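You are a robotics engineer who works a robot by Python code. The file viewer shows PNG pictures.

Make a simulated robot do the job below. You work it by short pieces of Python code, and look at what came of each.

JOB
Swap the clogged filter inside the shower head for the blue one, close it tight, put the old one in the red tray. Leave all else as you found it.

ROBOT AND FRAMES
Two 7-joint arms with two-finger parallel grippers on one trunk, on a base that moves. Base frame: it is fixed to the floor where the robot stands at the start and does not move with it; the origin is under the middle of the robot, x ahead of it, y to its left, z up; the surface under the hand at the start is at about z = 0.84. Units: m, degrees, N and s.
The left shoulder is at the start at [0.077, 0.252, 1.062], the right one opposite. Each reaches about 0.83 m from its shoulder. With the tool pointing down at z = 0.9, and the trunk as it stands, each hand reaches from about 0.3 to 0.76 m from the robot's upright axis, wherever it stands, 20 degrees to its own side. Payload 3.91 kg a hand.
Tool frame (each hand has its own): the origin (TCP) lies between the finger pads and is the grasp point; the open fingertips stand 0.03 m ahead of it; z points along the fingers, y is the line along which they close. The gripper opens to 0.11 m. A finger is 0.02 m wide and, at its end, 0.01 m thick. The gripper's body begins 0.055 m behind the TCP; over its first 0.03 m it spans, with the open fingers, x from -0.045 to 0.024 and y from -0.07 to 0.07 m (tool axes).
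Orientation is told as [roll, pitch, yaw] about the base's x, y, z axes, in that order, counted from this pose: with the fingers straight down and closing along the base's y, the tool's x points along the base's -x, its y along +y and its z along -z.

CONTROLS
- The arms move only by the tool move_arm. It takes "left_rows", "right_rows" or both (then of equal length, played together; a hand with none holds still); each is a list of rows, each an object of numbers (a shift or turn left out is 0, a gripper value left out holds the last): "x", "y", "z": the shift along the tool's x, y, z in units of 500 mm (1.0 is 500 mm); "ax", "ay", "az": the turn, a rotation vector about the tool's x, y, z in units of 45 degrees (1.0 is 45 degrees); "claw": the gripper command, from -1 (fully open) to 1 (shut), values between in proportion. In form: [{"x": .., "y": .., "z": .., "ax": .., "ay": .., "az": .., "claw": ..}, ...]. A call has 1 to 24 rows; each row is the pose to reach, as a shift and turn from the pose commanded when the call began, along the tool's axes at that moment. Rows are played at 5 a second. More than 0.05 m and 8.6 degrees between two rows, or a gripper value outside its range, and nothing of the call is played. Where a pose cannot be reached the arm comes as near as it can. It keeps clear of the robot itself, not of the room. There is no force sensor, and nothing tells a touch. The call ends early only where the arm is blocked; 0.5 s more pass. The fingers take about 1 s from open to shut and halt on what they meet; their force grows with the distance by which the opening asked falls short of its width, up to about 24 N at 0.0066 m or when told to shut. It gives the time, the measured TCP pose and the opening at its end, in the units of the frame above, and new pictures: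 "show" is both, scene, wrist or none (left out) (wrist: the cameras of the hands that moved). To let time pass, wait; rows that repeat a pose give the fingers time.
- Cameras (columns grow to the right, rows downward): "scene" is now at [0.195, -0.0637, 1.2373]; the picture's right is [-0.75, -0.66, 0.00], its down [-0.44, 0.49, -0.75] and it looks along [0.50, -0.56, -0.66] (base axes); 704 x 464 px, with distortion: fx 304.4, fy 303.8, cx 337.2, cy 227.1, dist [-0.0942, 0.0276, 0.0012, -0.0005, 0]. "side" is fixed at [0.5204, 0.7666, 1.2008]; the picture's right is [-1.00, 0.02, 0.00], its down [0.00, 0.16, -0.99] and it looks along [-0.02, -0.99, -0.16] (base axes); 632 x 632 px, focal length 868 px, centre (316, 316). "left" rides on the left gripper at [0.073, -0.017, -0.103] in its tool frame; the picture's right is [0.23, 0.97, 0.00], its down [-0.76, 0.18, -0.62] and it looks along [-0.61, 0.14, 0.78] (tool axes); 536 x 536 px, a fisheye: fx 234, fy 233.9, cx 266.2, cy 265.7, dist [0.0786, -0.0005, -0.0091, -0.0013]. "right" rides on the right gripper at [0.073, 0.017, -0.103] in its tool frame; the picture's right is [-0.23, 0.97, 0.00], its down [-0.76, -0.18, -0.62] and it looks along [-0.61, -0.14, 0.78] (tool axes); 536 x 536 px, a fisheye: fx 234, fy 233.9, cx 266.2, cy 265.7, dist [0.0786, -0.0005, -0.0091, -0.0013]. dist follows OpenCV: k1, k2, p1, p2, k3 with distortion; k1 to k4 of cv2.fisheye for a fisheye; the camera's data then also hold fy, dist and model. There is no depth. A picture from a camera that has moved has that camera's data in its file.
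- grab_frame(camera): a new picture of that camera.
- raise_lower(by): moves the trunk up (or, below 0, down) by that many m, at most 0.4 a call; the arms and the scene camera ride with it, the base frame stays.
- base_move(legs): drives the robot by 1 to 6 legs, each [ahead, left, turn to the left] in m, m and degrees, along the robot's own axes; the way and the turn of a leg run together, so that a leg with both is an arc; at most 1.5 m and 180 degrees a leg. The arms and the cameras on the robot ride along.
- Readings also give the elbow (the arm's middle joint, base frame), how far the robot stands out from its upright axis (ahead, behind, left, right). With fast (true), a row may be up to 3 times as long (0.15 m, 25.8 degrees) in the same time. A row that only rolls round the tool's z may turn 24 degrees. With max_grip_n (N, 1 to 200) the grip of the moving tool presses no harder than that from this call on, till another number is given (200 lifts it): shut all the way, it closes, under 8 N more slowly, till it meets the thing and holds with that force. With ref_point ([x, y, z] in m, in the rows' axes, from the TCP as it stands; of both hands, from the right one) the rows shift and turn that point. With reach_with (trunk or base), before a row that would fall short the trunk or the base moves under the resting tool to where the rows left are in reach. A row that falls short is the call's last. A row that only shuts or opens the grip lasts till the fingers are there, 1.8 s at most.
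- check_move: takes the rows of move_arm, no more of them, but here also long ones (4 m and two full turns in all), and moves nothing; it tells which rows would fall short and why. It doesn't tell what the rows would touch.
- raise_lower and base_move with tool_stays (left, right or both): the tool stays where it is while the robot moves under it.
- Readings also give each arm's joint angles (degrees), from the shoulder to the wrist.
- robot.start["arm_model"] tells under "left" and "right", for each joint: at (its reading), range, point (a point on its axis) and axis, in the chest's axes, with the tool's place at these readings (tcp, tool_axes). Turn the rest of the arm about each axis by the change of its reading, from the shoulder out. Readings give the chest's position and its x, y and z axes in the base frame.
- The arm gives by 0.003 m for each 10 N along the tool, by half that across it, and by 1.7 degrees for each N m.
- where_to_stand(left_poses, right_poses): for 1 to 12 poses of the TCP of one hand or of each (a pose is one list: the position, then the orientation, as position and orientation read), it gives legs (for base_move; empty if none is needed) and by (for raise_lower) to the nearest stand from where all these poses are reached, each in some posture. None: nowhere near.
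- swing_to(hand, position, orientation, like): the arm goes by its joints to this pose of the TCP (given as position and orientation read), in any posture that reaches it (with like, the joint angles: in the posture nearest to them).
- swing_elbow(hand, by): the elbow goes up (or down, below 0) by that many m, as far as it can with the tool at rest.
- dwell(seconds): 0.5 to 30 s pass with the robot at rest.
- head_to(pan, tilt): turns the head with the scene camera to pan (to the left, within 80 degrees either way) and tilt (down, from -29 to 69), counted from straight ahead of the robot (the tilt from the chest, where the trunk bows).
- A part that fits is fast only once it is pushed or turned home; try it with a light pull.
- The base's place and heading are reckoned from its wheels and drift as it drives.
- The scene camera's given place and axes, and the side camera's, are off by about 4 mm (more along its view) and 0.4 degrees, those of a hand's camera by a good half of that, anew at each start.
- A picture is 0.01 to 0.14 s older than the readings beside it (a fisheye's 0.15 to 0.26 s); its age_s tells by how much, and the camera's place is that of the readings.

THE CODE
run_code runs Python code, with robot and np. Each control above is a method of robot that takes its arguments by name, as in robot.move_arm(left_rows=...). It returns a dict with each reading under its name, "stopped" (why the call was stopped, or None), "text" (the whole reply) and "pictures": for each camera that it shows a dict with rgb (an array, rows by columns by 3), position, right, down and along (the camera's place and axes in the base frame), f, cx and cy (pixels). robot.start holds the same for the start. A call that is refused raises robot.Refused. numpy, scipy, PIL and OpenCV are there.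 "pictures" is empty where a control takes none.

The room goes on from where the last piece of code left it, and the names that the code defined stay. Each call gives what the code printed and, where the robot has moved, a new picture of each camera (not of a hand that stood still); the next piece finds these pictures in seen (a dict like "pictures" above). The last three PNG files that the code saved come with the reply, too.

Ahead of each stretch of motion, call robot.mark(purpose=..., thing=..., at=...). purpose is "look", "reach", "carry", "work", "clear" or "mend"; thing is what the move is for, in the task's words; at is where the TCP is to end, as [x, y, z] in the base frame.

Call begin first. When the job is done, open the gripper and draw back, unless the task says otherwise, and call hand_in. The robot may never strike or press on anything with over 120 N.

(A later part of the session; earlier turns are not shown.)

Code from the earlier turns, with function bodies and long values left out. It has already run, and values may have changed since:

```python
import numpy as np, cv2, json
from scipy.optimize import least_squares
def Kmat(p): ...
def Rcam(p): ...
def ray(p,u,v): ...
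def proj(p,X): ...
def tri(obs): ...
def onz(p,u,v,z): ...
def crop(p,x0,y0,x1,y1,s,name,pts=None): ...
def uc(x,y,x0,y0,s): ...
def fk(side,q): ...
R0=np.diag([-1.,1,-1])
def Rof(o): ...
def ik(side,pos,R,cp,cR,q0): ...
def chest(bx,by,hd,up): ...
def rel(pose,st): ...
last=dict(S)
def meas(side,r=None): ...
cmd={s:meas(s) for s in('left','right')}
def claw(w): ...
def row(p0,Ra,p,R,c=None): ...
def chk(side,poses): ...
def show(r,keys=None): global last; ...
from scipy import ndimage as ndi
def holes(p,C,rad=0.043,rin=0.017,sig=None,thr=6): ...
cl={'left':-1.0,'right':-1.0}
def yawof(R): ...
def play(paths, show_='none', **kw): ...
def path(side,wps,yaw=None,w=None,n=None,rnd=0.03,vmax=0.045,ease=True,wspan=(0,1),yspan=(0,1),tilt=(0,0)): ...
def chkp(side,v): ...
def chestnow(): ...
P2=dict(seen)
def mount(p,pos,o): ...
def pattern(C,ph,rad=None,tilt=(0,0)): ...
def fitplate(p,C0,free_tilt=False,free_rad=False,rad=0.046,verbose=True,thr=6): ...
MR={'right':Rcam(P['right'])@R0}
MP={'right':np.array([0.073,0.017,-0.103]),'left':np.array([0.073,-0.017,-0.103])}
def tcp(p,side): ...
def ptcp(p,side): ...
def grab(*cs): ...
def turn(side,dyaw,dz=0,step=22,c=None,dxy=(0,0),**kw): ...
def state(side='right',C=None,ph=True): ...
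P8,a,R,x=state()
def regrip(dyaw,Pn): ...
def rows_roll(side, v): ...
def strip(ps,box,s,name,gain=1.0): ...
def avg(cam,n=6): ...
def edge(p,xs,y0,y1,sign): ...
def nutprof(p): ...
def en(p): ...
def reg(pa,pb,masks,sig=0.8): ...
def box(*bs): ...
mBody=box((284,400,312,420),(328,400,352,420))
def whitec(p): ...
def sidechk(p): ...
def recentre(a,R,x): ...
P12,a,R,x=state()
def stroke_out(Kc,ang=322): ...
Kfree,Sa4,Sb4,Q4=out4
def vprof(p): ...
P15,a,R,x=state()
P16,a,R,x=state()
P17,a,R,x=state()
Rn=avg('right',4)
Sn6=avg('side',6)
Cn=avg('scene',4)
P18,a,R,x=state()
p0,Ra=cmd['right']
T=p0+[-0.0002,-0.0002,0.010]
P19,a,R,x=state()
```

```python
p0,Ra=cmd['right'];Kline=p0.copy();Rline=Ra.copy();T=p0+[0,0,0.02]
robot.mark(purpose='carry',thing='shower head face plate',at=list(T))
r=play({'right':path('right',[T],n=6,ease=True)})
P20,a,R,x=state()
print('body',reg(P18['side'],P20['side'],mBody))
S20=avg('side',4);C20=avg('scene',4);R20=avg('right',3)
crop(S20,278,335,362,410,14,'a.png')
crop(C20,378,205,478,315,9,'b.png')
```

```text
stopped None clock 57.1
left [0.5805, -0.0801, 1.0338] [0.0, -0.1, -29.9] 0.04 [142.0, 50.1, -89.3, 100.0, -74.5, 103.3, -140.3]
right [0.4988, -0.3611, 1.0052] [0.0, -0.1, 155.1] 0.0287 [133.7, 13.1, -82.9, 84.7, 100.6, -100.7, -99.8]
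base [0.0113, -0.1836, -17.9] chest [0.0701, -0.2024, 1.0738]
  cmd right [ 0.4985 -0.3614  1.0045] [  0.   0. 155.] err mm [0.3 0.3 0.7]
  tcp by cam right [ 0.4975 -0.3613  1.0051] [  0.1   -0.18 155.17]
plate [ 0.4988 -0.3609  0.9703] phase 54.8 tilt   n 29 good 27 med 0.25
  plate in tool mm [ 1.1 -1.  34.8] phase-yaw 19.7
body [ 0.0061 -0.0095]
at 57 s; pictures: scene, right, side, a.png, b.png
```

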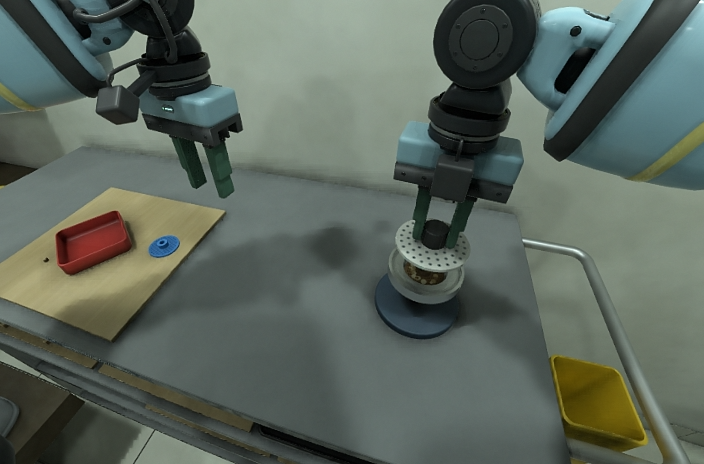

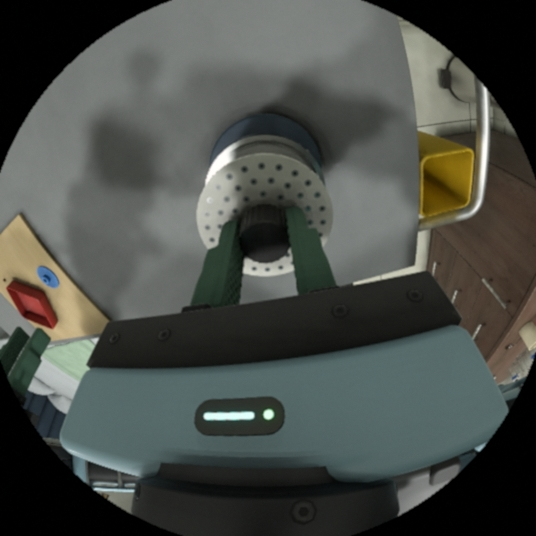

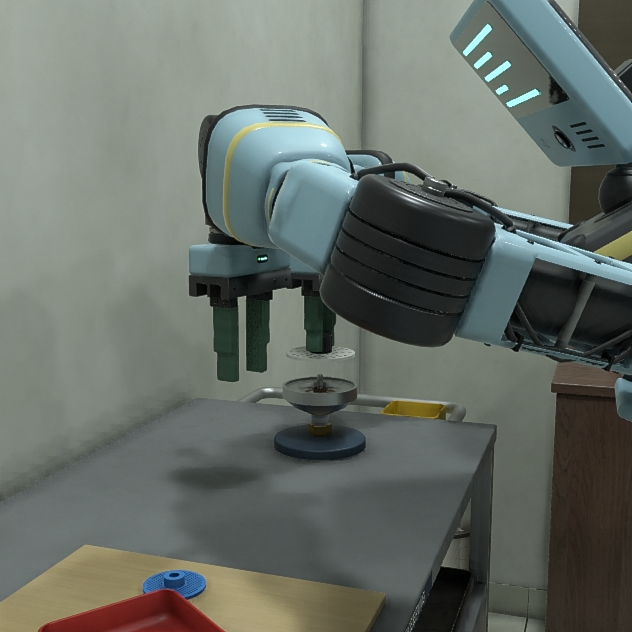

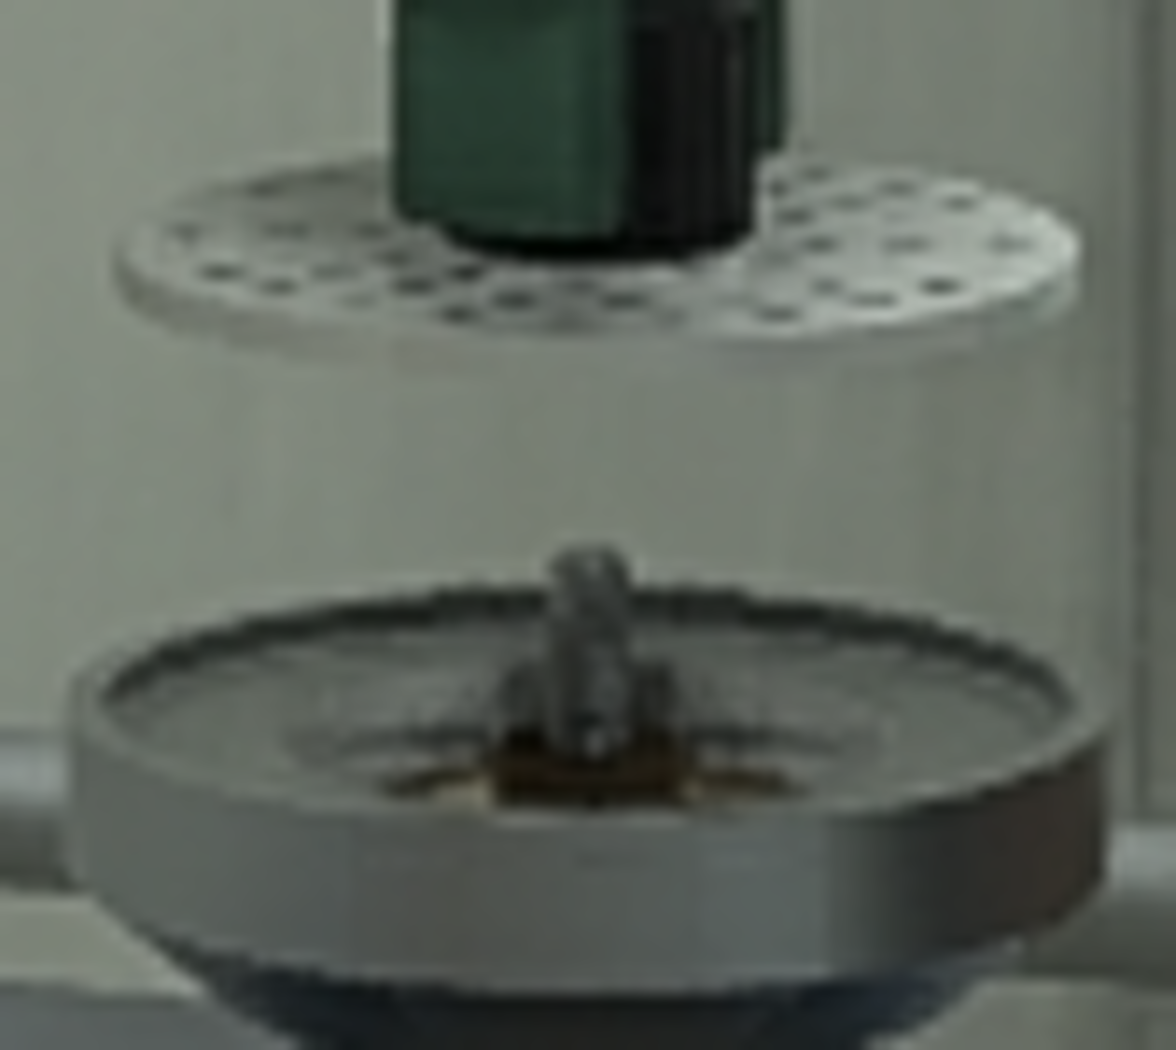

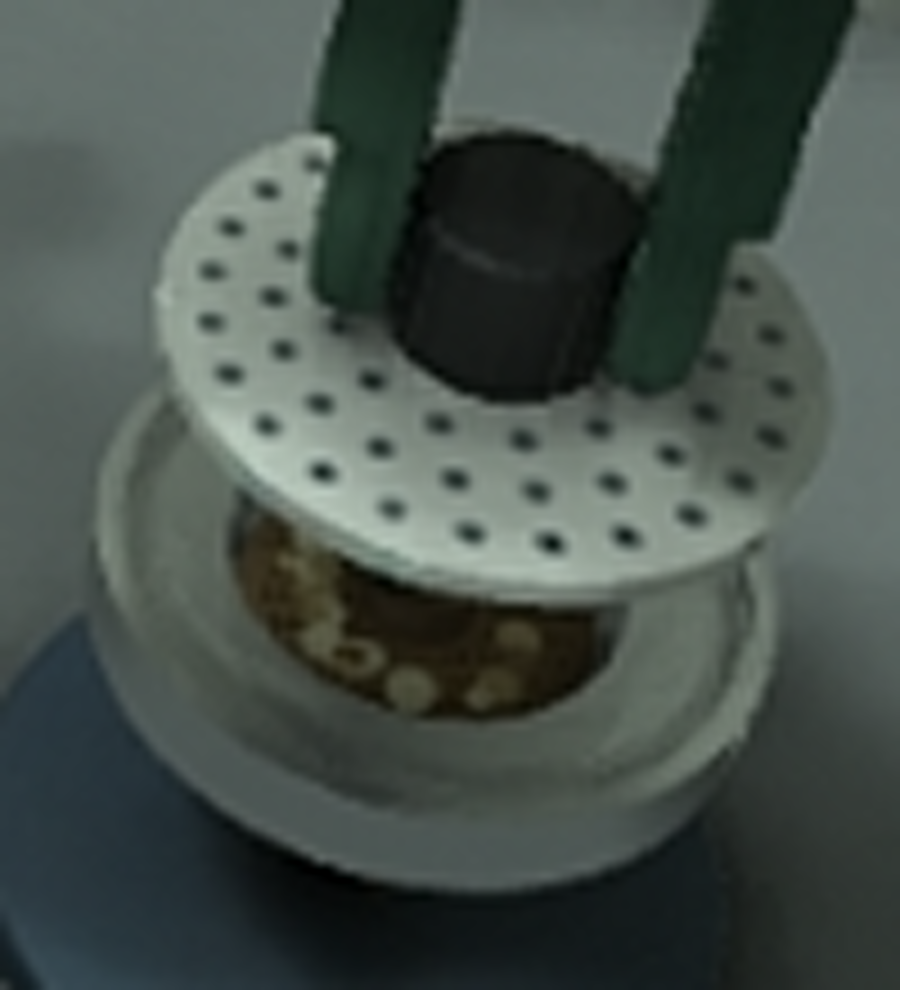

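```python
Kup=cmd['right'][0].copy()
PARK=[0.445,-0.635,1.02];HOV=[0.4985,-0.3614,1.0]
vr=path('right',[PARK],vmax=0.04)
vl=path('left',[[0.505,-0.335,1.03],HOV],w=0.030,vmax=0.04)
vl=[(cmd['left'][0],cmd['left'][1],cl['left'])]*3+vl
n=max(len(vr),len(vl));vr2=vr+[vr[-1]]*(n-len(vr));vl2=vl+[vl[-1]]*(n-len(vl))
print([round(float(np.linalg.norm(a[0]-b[0])),2) for a,b in zip(vr2,vl2)])
t=robot.check_move(left_rows=[row(*cmd['left'],p,R) for p,R,c in vl2],right_rows=[row(*cmd['right'],p,R) for p,R,c in vr2])['text'];print(t)
if 'every row' in t:
    robot.mark(purpose='reach',thing='clogged filter',at=HOV)
    r=play({'left':vl2,'right':vr2})
    L21=avg('left',4);S21=avg('side',4);C21=avg('scene',4);R21=avg('right',2)
    crop(L21,190,120,350,280,6,'a.png')
    crop(C21,378,205,478,315,9,'b.png')
    crop(S21,278,335,362,410,12,'c.png')
```

```text
[0.31, 0.34, 0.37, 0.39, 0.39, 0.39, 0.39, 0.38, 0.36, 0.33, 0.3, 0.29, 0.28]
every row is in reach
stopped None clock 60.4
left [0.499, -0.3616, 0.9989] [0.2, 0.2, -29.8] 0.0302 [137.9, 6.8, -89.4, 79.0, -75.0, 95.6, -119.1]
right [0.4442, -0.6348, 1.0198] [0.0, -0.1, 155.1] 0.0289 [136.4, 48.0, -85.5, 90.1, 99.9, -105.1, -129.2]
base [0.0113, -0.1836, -17.9] chest [0.0723, -0.2034, 1.0728]
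  cmd left [ 0.4985 -0.3614  1.    ] [  0.   0. -30.] err mm [ 0.5 -0.2 -1.1]
  cmd right [ 0.445 -0.635  1.02 ] [  0.   0. 155.] err mm [-0.8  0.2 -0.2]
at 60 s; pictures: scene, right, left, side, a.png, b.png, c.png
```

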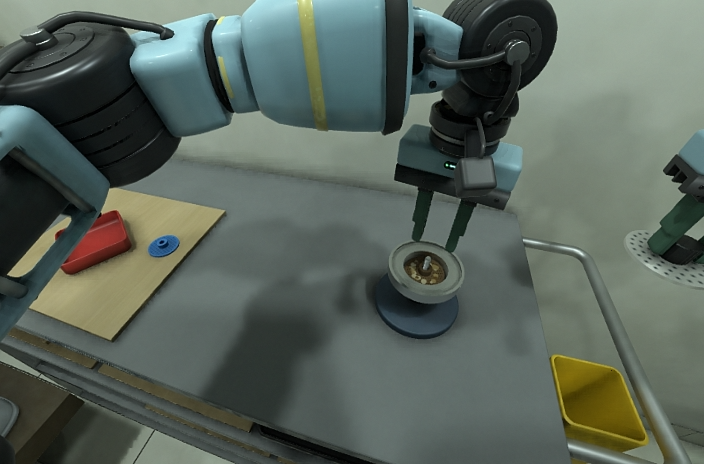

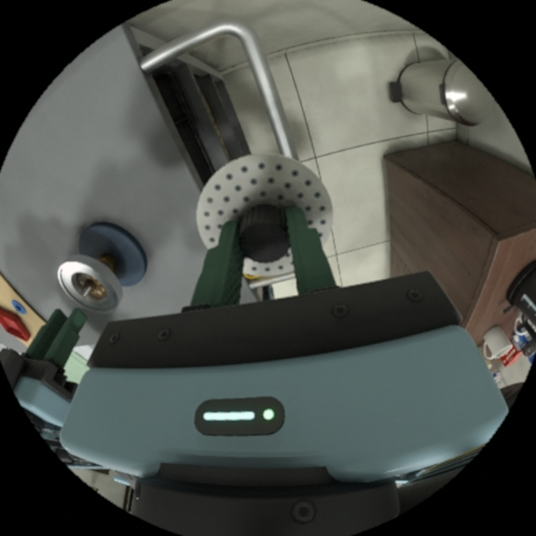

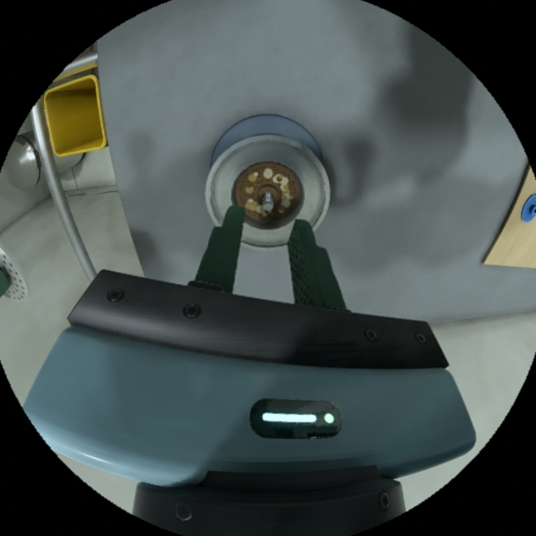

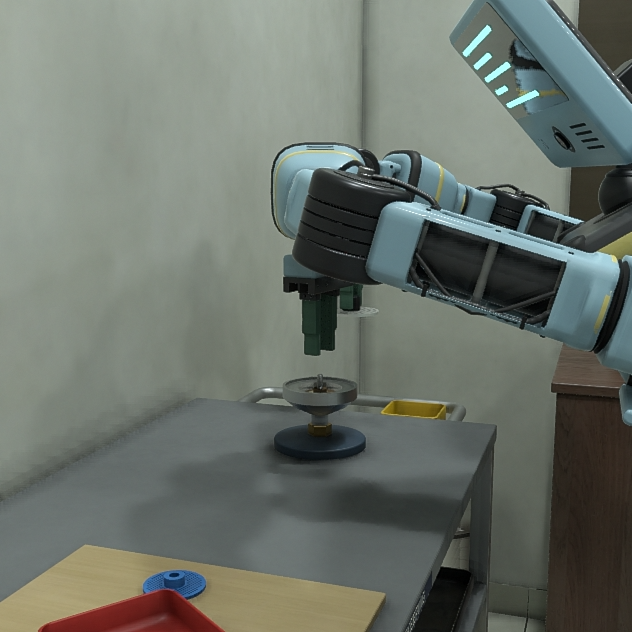

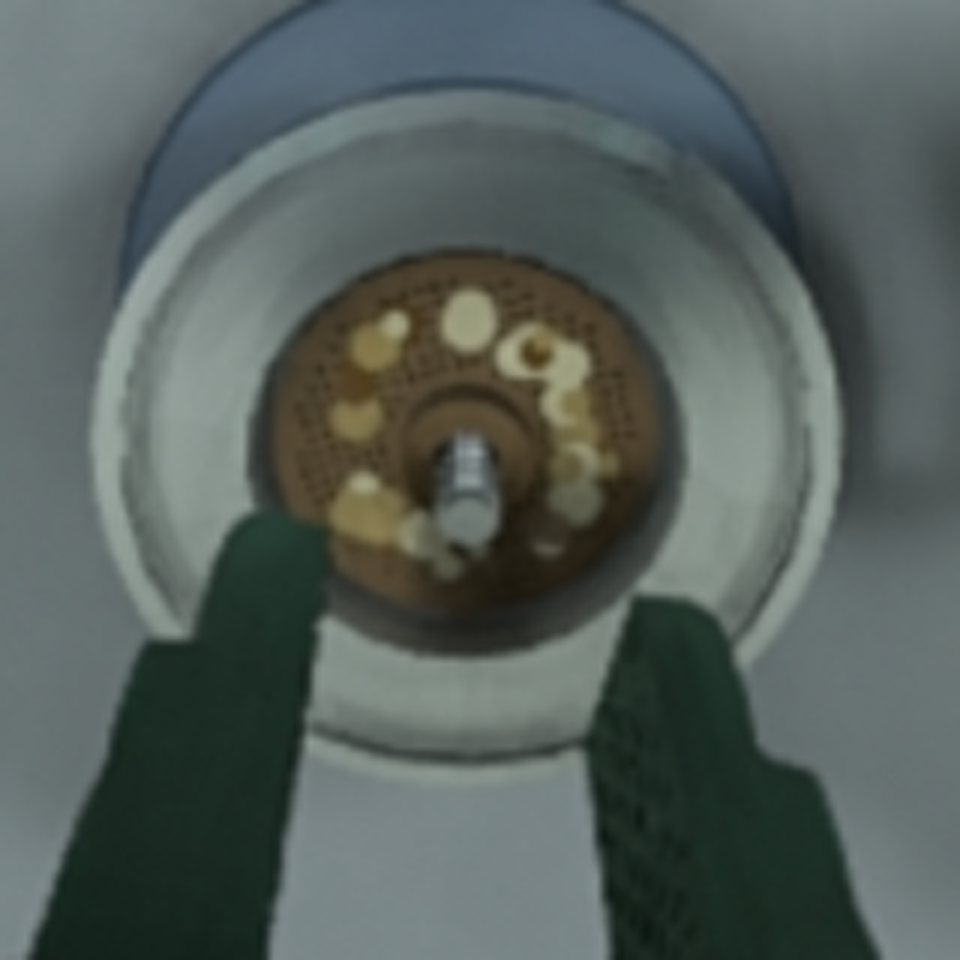

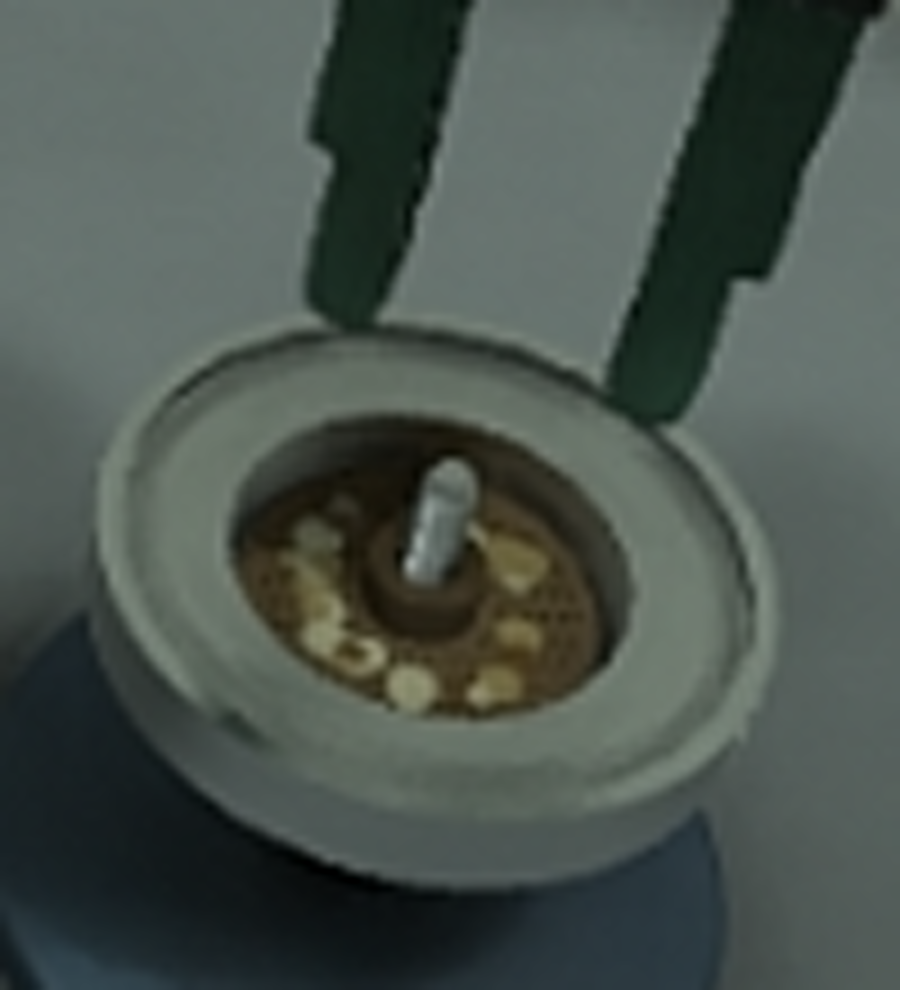

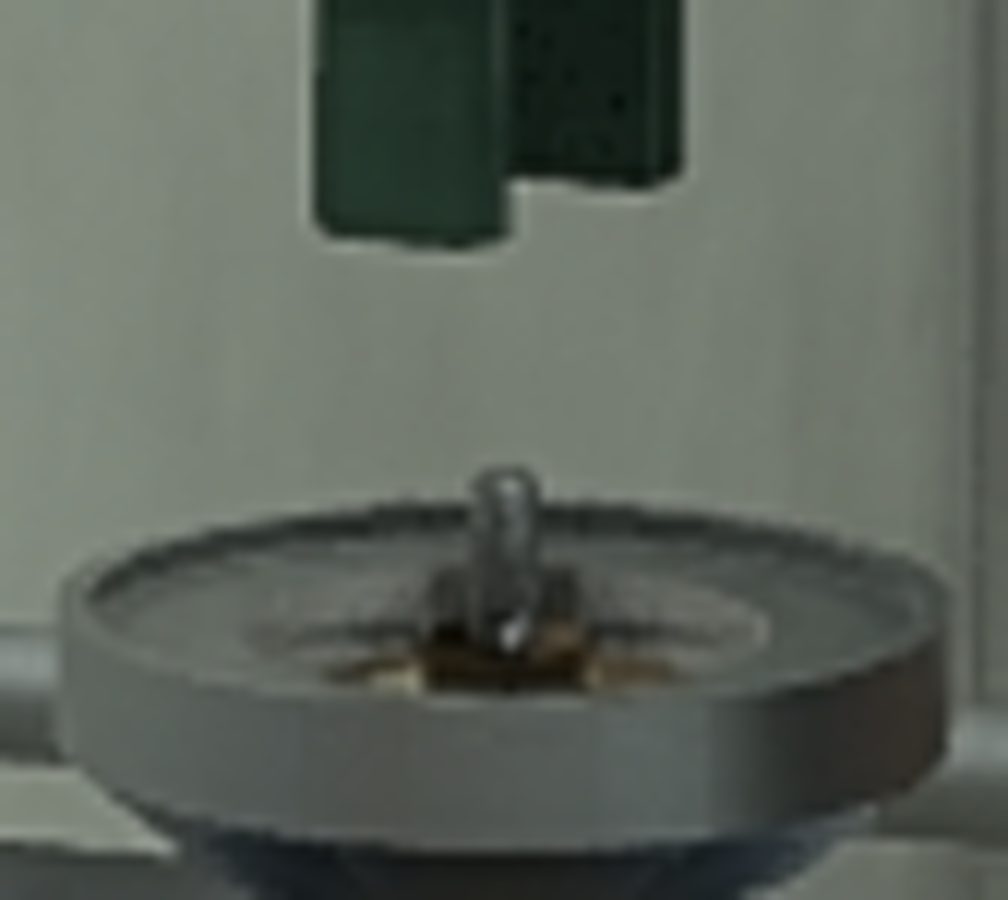

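```python
def toolcam(p,side):
    q=dict(p);q['position']=R0@MP[side];q['right'],q['down'],q['along']=MR[side]@R0.T;return q   # tool level at origin, yaw 0
def circ(C,r,a): return np.c_[C[0]+r*np.cos(a),C[1]+r*np.sin(a),C[2]+0*a]
def edgepts(p,C,r,angs,sign,half=2.5,ch=None,minstr=2):
    im=p['rgb'].astype(float);g=im.mean(2) if ch is None else im@np.array(ch,float)
    gs=ndi.spline_filter(ndi.gaussian_filter(g,0.4));a=np.radians(angs)
    q=proj(p,circ(C,r,a));t=proj(p,circ(C,r,a+.01))-q;n=np.c_[t[:,1],-t[:,0]];n/=np.linalg.norm(n,axis=1)[:,None]
    n*=np.sign(((q-proj(p,[C]))*n).sum(1))[:,None]
    s=np.arange(-half,half+.01,0.1);out=[]
    for qi,ni in zip(q,n):
        v=ndi.map_coordinates(gs,[qi[1]+s*ni[1],qi[0]+s*ni[0]],order=3,prefilter=False);d=np.gradient(v)*10
        d=np.abs(d) if sign==0 else d*sign;i=np.argmax(d)
        if 0<i<len(s)-1 and d[i]>minstr: out.append(qi+s[i]*ni)
    return np.array(out)
def fitcirc(p,C,r,angs,sign,free='xyr',half=2.5,ch=None,it=3,minstr=2):
    v=np.r_[C,r].astype(float);idx=['xyzr'.index(k) for k in free]
    for k in range(it):
        e=edgepts(p,v[:3],v[3],angs,sign,half if k==0 else min(half,2.0),ch,minstr)
        rs=[ray(p,*u) for u in e];o=rs[0][0];D=np.array([d for _,d in rs])
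        def res(x):
            w=v.copy();w[idx]=x;X=o+D*((w[2]-o[2])/D[:,2])[:,None];return (np.hypot(*(X[:,:2]-w[:2]).T)-w[3])*1000
        s=least_squares(res,v[idx],loss='cauchy',f_scale=0.2,x_scale=0.001);v[idx]=s.x
    return v,float(np.median(abs(s.fun))),len(e)
def overlay(p,cs,boxx,s,name):
    a=np.radians(np.arange(0,360,6));crop(p,*boxx,s,name,np.vstack([proj(p,circ(c[:3],c[3],a)) for c in cs]))
A=np.arange(0,360,4.)
q=toolcam(L21,'left')
rim=fitcirc(q,[0,0,-0.072],0.05,np.r_[100:260:3.,40:80:3.,-75:-50:3.],-1,'xyz',half=4);print('rim',rim)
c0=rim[0]
well=fitcirc(q,[c0[0],c0[1],c0[2]-0.004],0.029,np.r_[-25:25:3.,50:150:3.,210:290:3.],1,'xyr',half=3);print('well',well)
disc=fitcirc(q,[c0[0],c0[1],c0[2]-0.013],0.027,np.r_[-20:20:3.,60:130:3.,230:290:3.],-1,'xyr',half=4,ch=[1,0,-1],minstr=1);print('disc',disc)
overlay(q,[rim[0],well[0],disc[0],np.r_[c0[:2],c0[2]-0.004,0.009],np.r_[c0[:2],c0[2]+0.014,0.003]],(190,120,350,280),6,'a.png')
cs=fitcirc(C21,[0.490,-0.362,0.9276],0.029,A,1,'xyz',half=3);print('scene well',cs)
c=cs[0]
overlay(C21,[c,np.r_[c[:2],c[2]+0.004,0.05],np.r_[c[:2],c[2]-0.009,0.027],np.r_[c[:2],c[2],0.009],np.r_[c[:2],c[2]-0.009,0.009]],(378,230,478,315),10,'b.png')
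```

```text
rim (array([-0.0031,  0.0003, -0.0723,  0.05  ]), 0.08092854061899496, 68)
well (array([-0.0028,  0.0003, -0.0763,  0.0298]), 0.09099813153094424, 78)
disc (array([-0.0032,  0.0002, -0.0853,  0.027 ]), 0.18379069962720304, 58)
scene well (array([ 0.4833, -0.359 ,  0.9357,  0.029 ]), 0.13867769019548087, 90)
at 60 s; pictures: a.png, b.png
```

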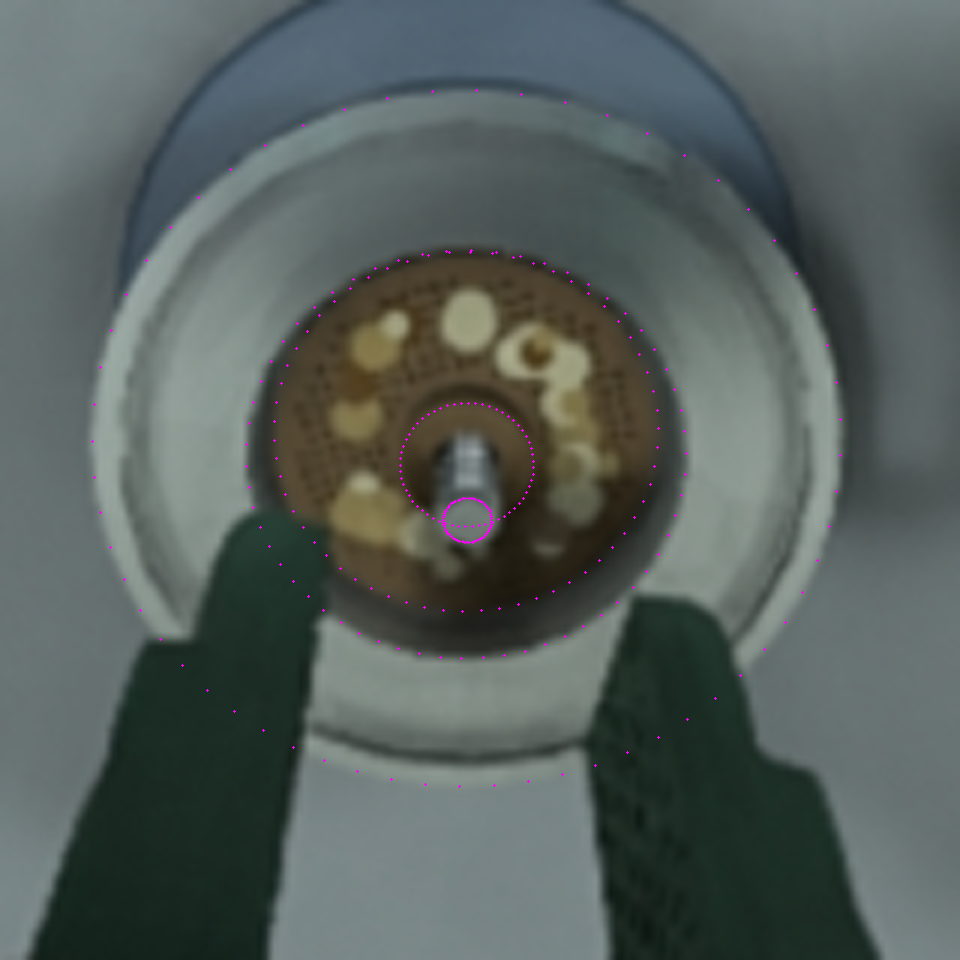

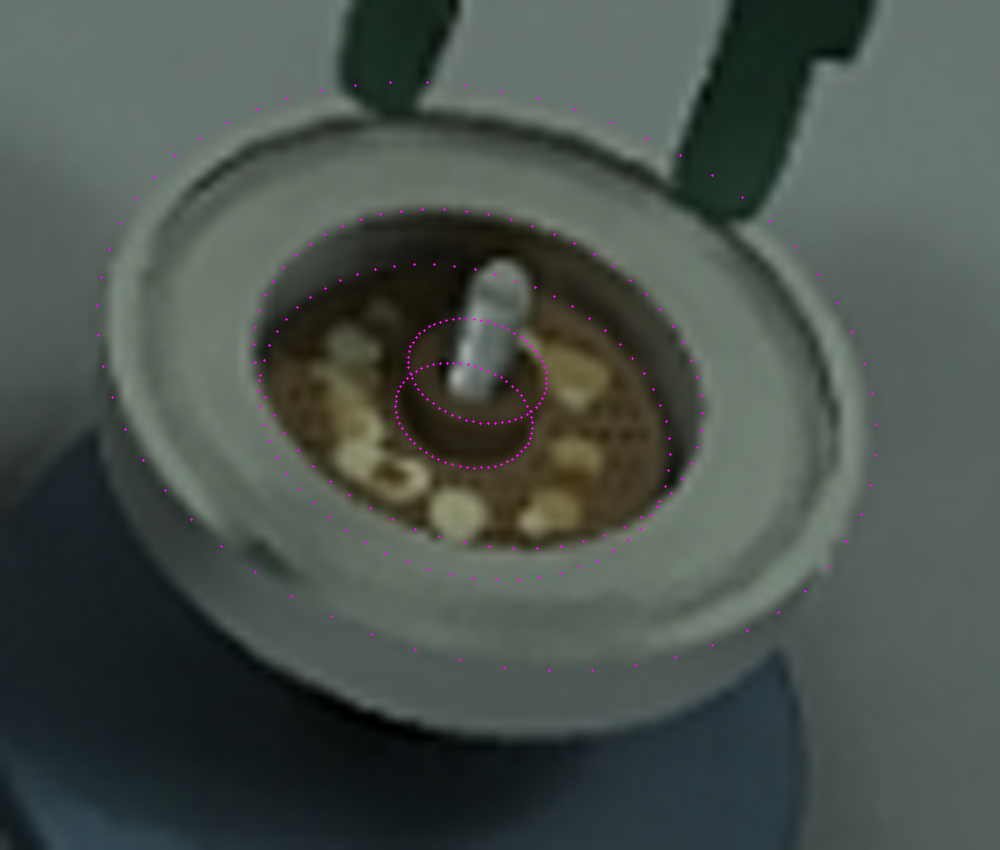

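```python
T=np.array([0.4979,-0.3608,0.9472])
robot.mark(purpose='reach',thing='clogged filter',at=list(T))
r=play({'left':path('left',[T],n=7,w=0.026,wspan=(0,0.05))})
L22=avg('left',4);S22=avg('side',4);C22=avg('scene',4)
q=toolcam(L22,'left')
rim=fitcirc(q,[-0.002,0,-0.0195],0.05,np.r_[100:260:3.],-1,'xyz',half=4);print('rim',rim)
c0=rim[0]
well=fitcirc(q,[c0[0],c0[1],c0[2]-0.004],0.0298,np.r_[-15:15:3.,80:150:3.,210:280:3.],1,'xyz',half=3);print('well',well)
print('body',reg(S21,S22,mBody))
crop(L22,180,140,360,300,5,'a.png')
crop(C22,378,225,478,315,9,'b.png')
crop(S22,278,345,362,410,12,'c.png')
```

```text
stopped None clock 62.0
left [0.4989, -0.3604, 0.9456] [-0.2, -0.1, -29.8] 0.0263 [134.2, 8.1, -93.2, 82.7, -77.9, 89.8, -117.6]
right [0.4442, -0.6348, 1.0198] [0.0, -0.1, 155.1] 0.0289 [136.5, 48.0, -85.4, 90.1, 99.9, -105.1, -129.2]
base [0.0113, -0.1836, -17.9] chest [0.0723, -0.2035, 1.0727]
  cmd left [ 0.4979 -0.3608  0.9472] [  0.   0. -30.] err mm [ 1.   0.4 -1.6]
rim (array([-0.003 , -0.0002, -0.0231,  0.05  ]), 0.06295454257160965, 49)
well (array([-0.0029, -0.0002, -0.027 ,  0.0298]), 0.13839769567676635, 54)
body [-0.0097 -0.002 ]
at 62 s; pictures: scene, left, side, a.png, b.png, c.png
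```

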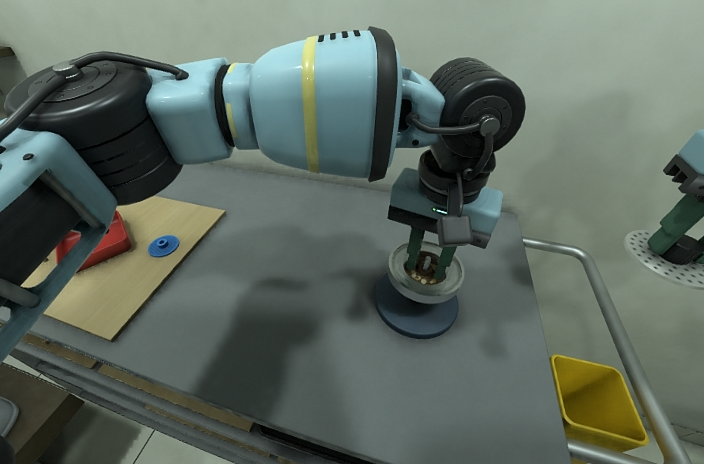

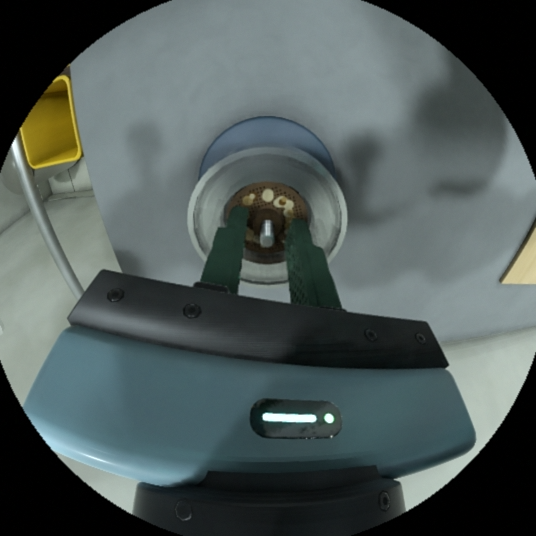

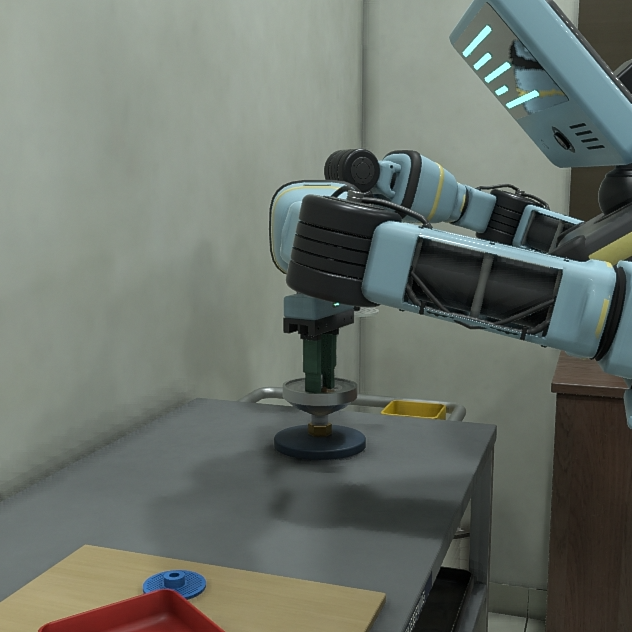

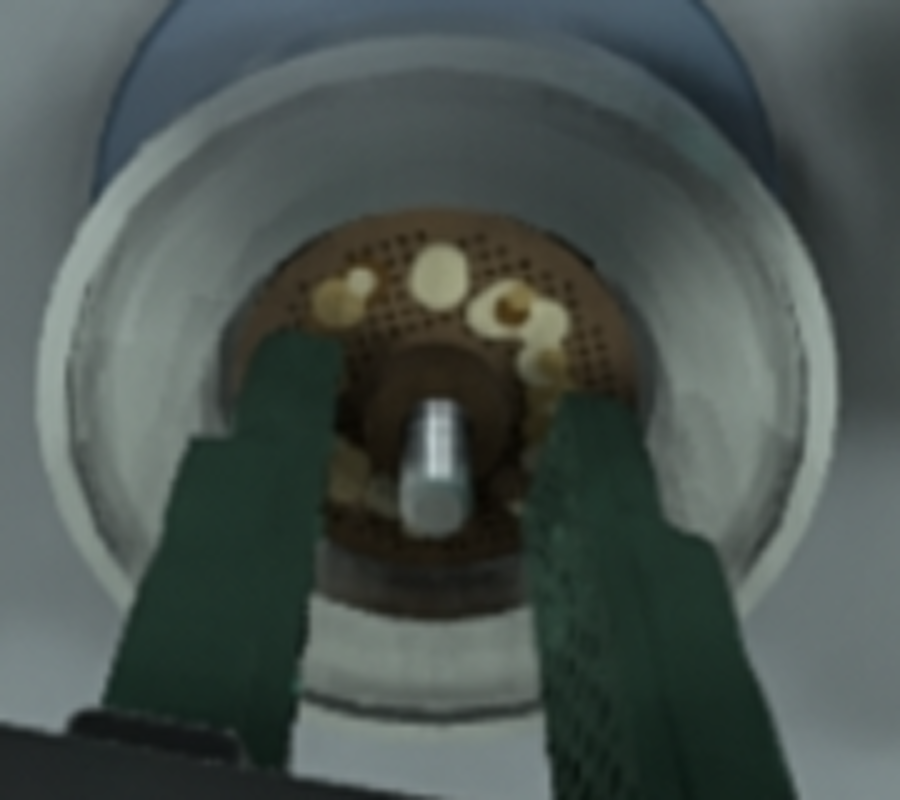

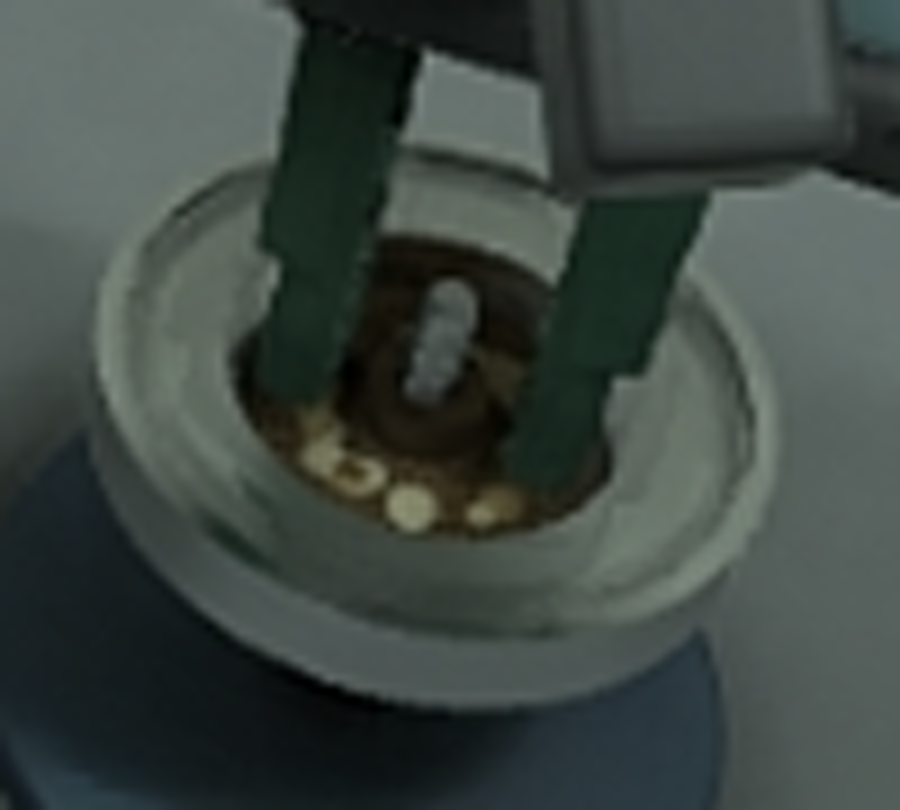

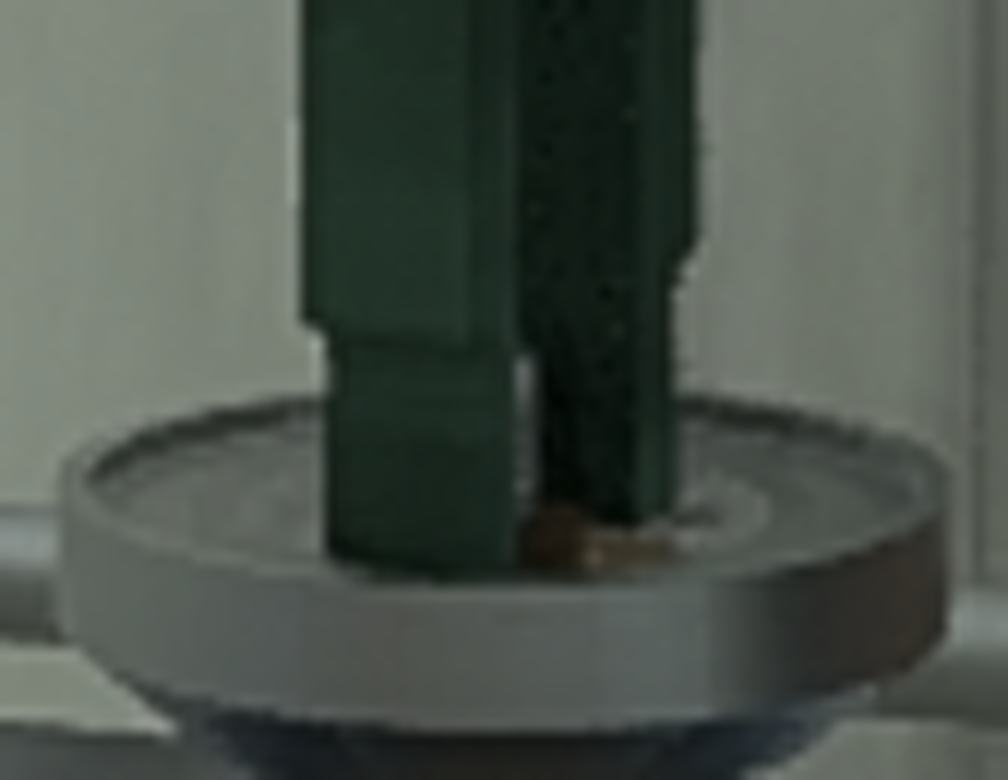

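```python
G=cmd['left'][0]+[-0.0004,0,-0.002];Rl=cmd['left'][1]
robot.mark(purpose='reach',thing='clogged filter',at=list(G))
r=play({'left':[(G,Rl,cl['left']),(G,Rl,1.0)]},max_grip_n=14)
L23=avg('left',3);S23=avg('side',2)
q=toolcam(L23,'left')
print('rim',fitcirc(q,[-0.003,0,-0.021],0.05,np.r_[100:260:3.],-1,'xyz',half=4),'body',reg(S21,S23,mBody))
if 0.014<last['left_gripper_width']<0.021:
    T=G+[0,0,0.012]
    robot.mark(purpose='carry',thing='clogged filter',at=list(G+[0,0,0.05]))
    r=play({'left':path('left',[T],n=6,ease=False)})
    L24=avg('left',3);S24=avg('side',3)
    print('body',reg(S21,S24,mBody))
    strip([L23,L24],(200,150,340,290),5,'a.png',1.3)
    crop(S24,278,345,362,410,12,'c.png')
```

```text
stopped None clock 63.1
left [0.4982, -0.3611, 0.9448] [-0.2, -0.1, -29.8] 0.0172 [134.1, 8.1, -93.3, 82.8, -78.1, 89.7, -117.6]
right [0.4442, -0.6348, 1.0198] [0.0, -0.1, 155.1] 0.0289 [136.5, 48.0, -85.4, 90.1, 99.9, -105.1, -129.2]
base [0.0113, -0.1836, -17.9] chest [0.0723, -0.2034, 1.0727]
  cmd left [ 0.4975 -0.3608  0.9452] [  0.   0. -30.] err mm [ 0.7 -0.3 -0.4]
rim (array([-0.0028, -0.    , -0.0178,  0.05  ]), 0.059508627780147094, 48) body [-0.0077 -0.0023]
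stopped None clock 64.6
left [0.4979, -0.361, 0.9571] [-0.1, -0.1, -29.8] 0.0172 [135.0, 8.0, -92.5, 82.4, -77.3, 90.8, -117.7]
right [0.4442, -0.6348, 1.0198] [0.0, -0.1, 155.1] 0.0289 [136.5, 48.0, -85.4, 90.1, 99.9, -105.1, -129.2]
base [0.0113, -0.1836, -17.9] chest [0.0723, -0.2034, 1.0727]
  cmd left [ 0.4975 -0.3608  0.9572] [  0.   0. -30.] err mm [ 0.4 -0.2 -0.1]
body [-0.001   0.0036]
at 65 s; pictures: scene, left, side, a.png, c.png
```

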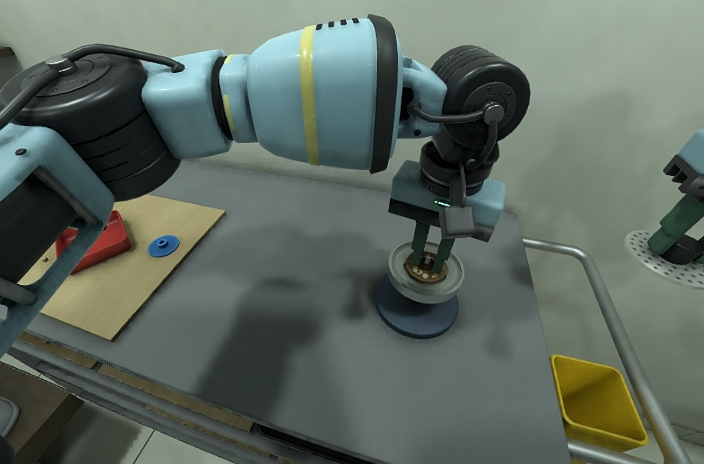

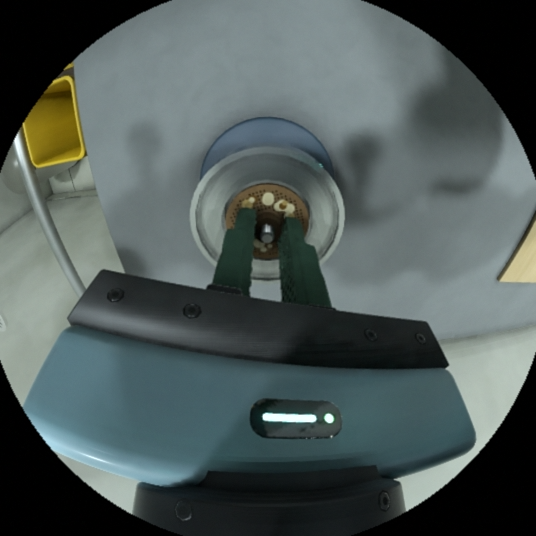

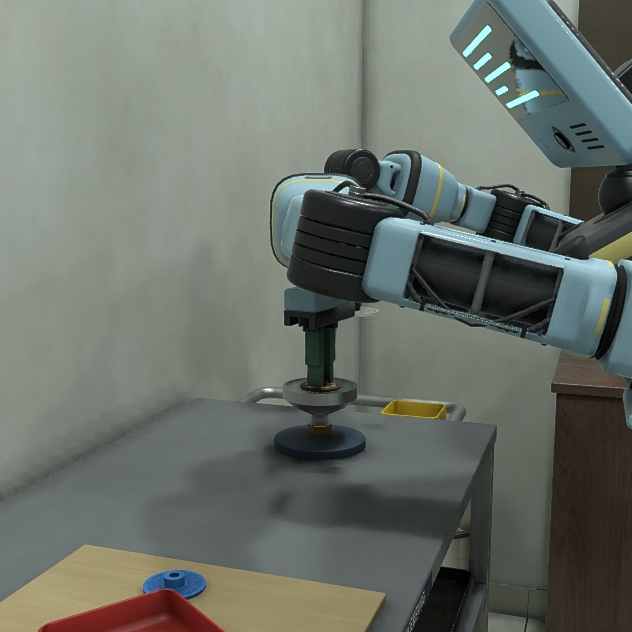

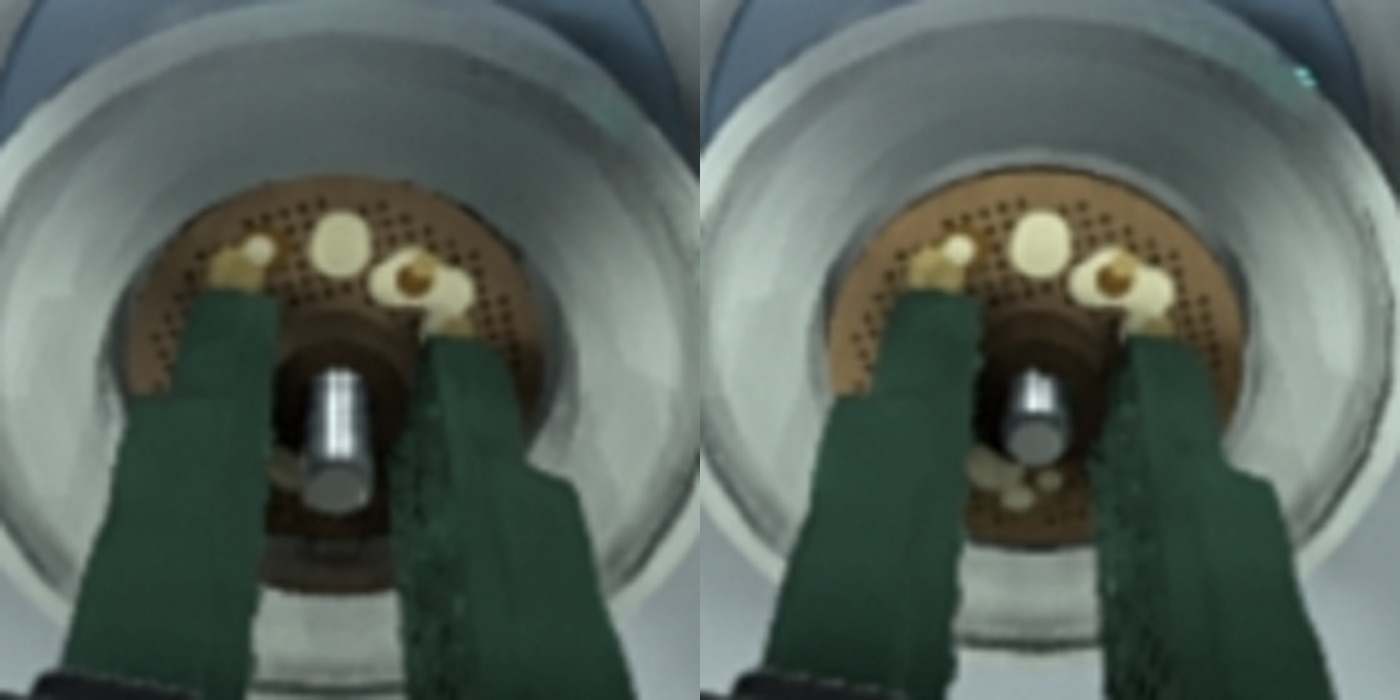

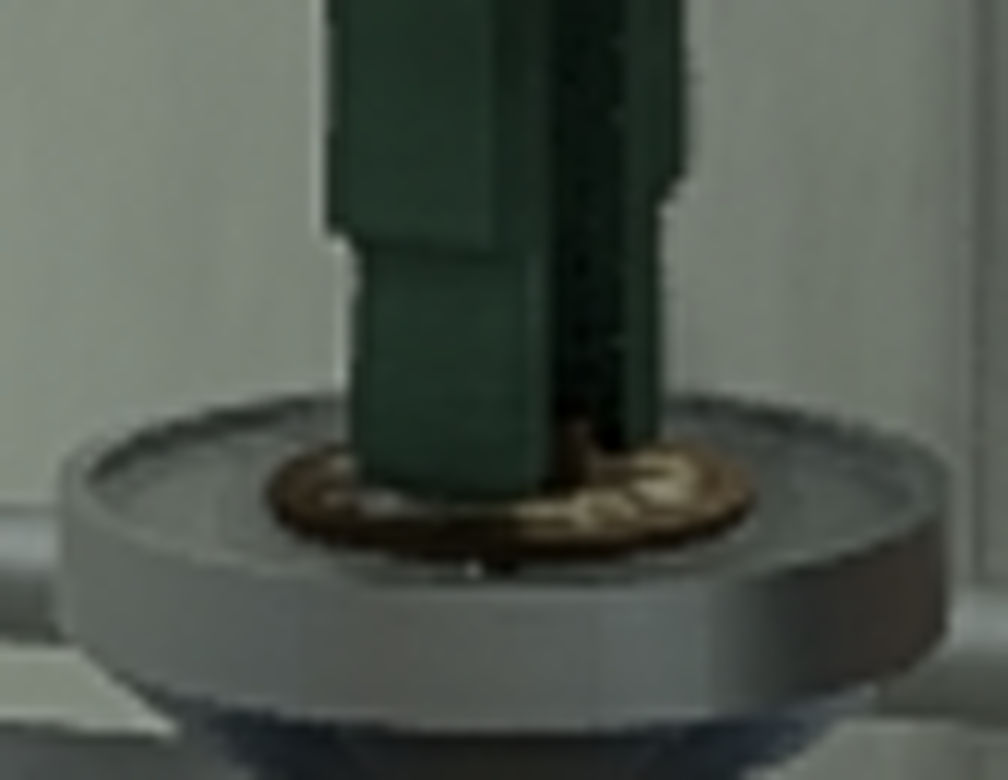

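```python
q=toolcam(L24,'left')
rim24=fitcirc(q,[-0.003,0,-0.0297],0.05,np.r_[100:260:3.,-10:15:3.],-1,'xyz',half=2.5);print('rim',rim24)
disc24=fitcirc(q,[-0.003,0,-0.031],0.027,np.r_[-15:15:2.,90:150:2.,210:275:2.],-1,'xyz',half=3,ch=[1,0,-1],minstr=1);print('disc',disc24)
overlay(q,[rim24[0],disc24[0]],(180,140,360,300),5,'a.png')
crop(P2['left'],355,105,525,235,6,'b.png')
crop(P2['scene'],35,195,195,285,6,'c.png')
```

```text
rim (array([-0.0022,  0.    , -0.0286,  0.05  ]), 0.06866693238943844, 51)
disc (array([-0.003 , -0.0003, -0.0306,  0.027 ]), 0.12466605920375892, 78)
at 65 s; pictures: a.png, b.png, c.png
```

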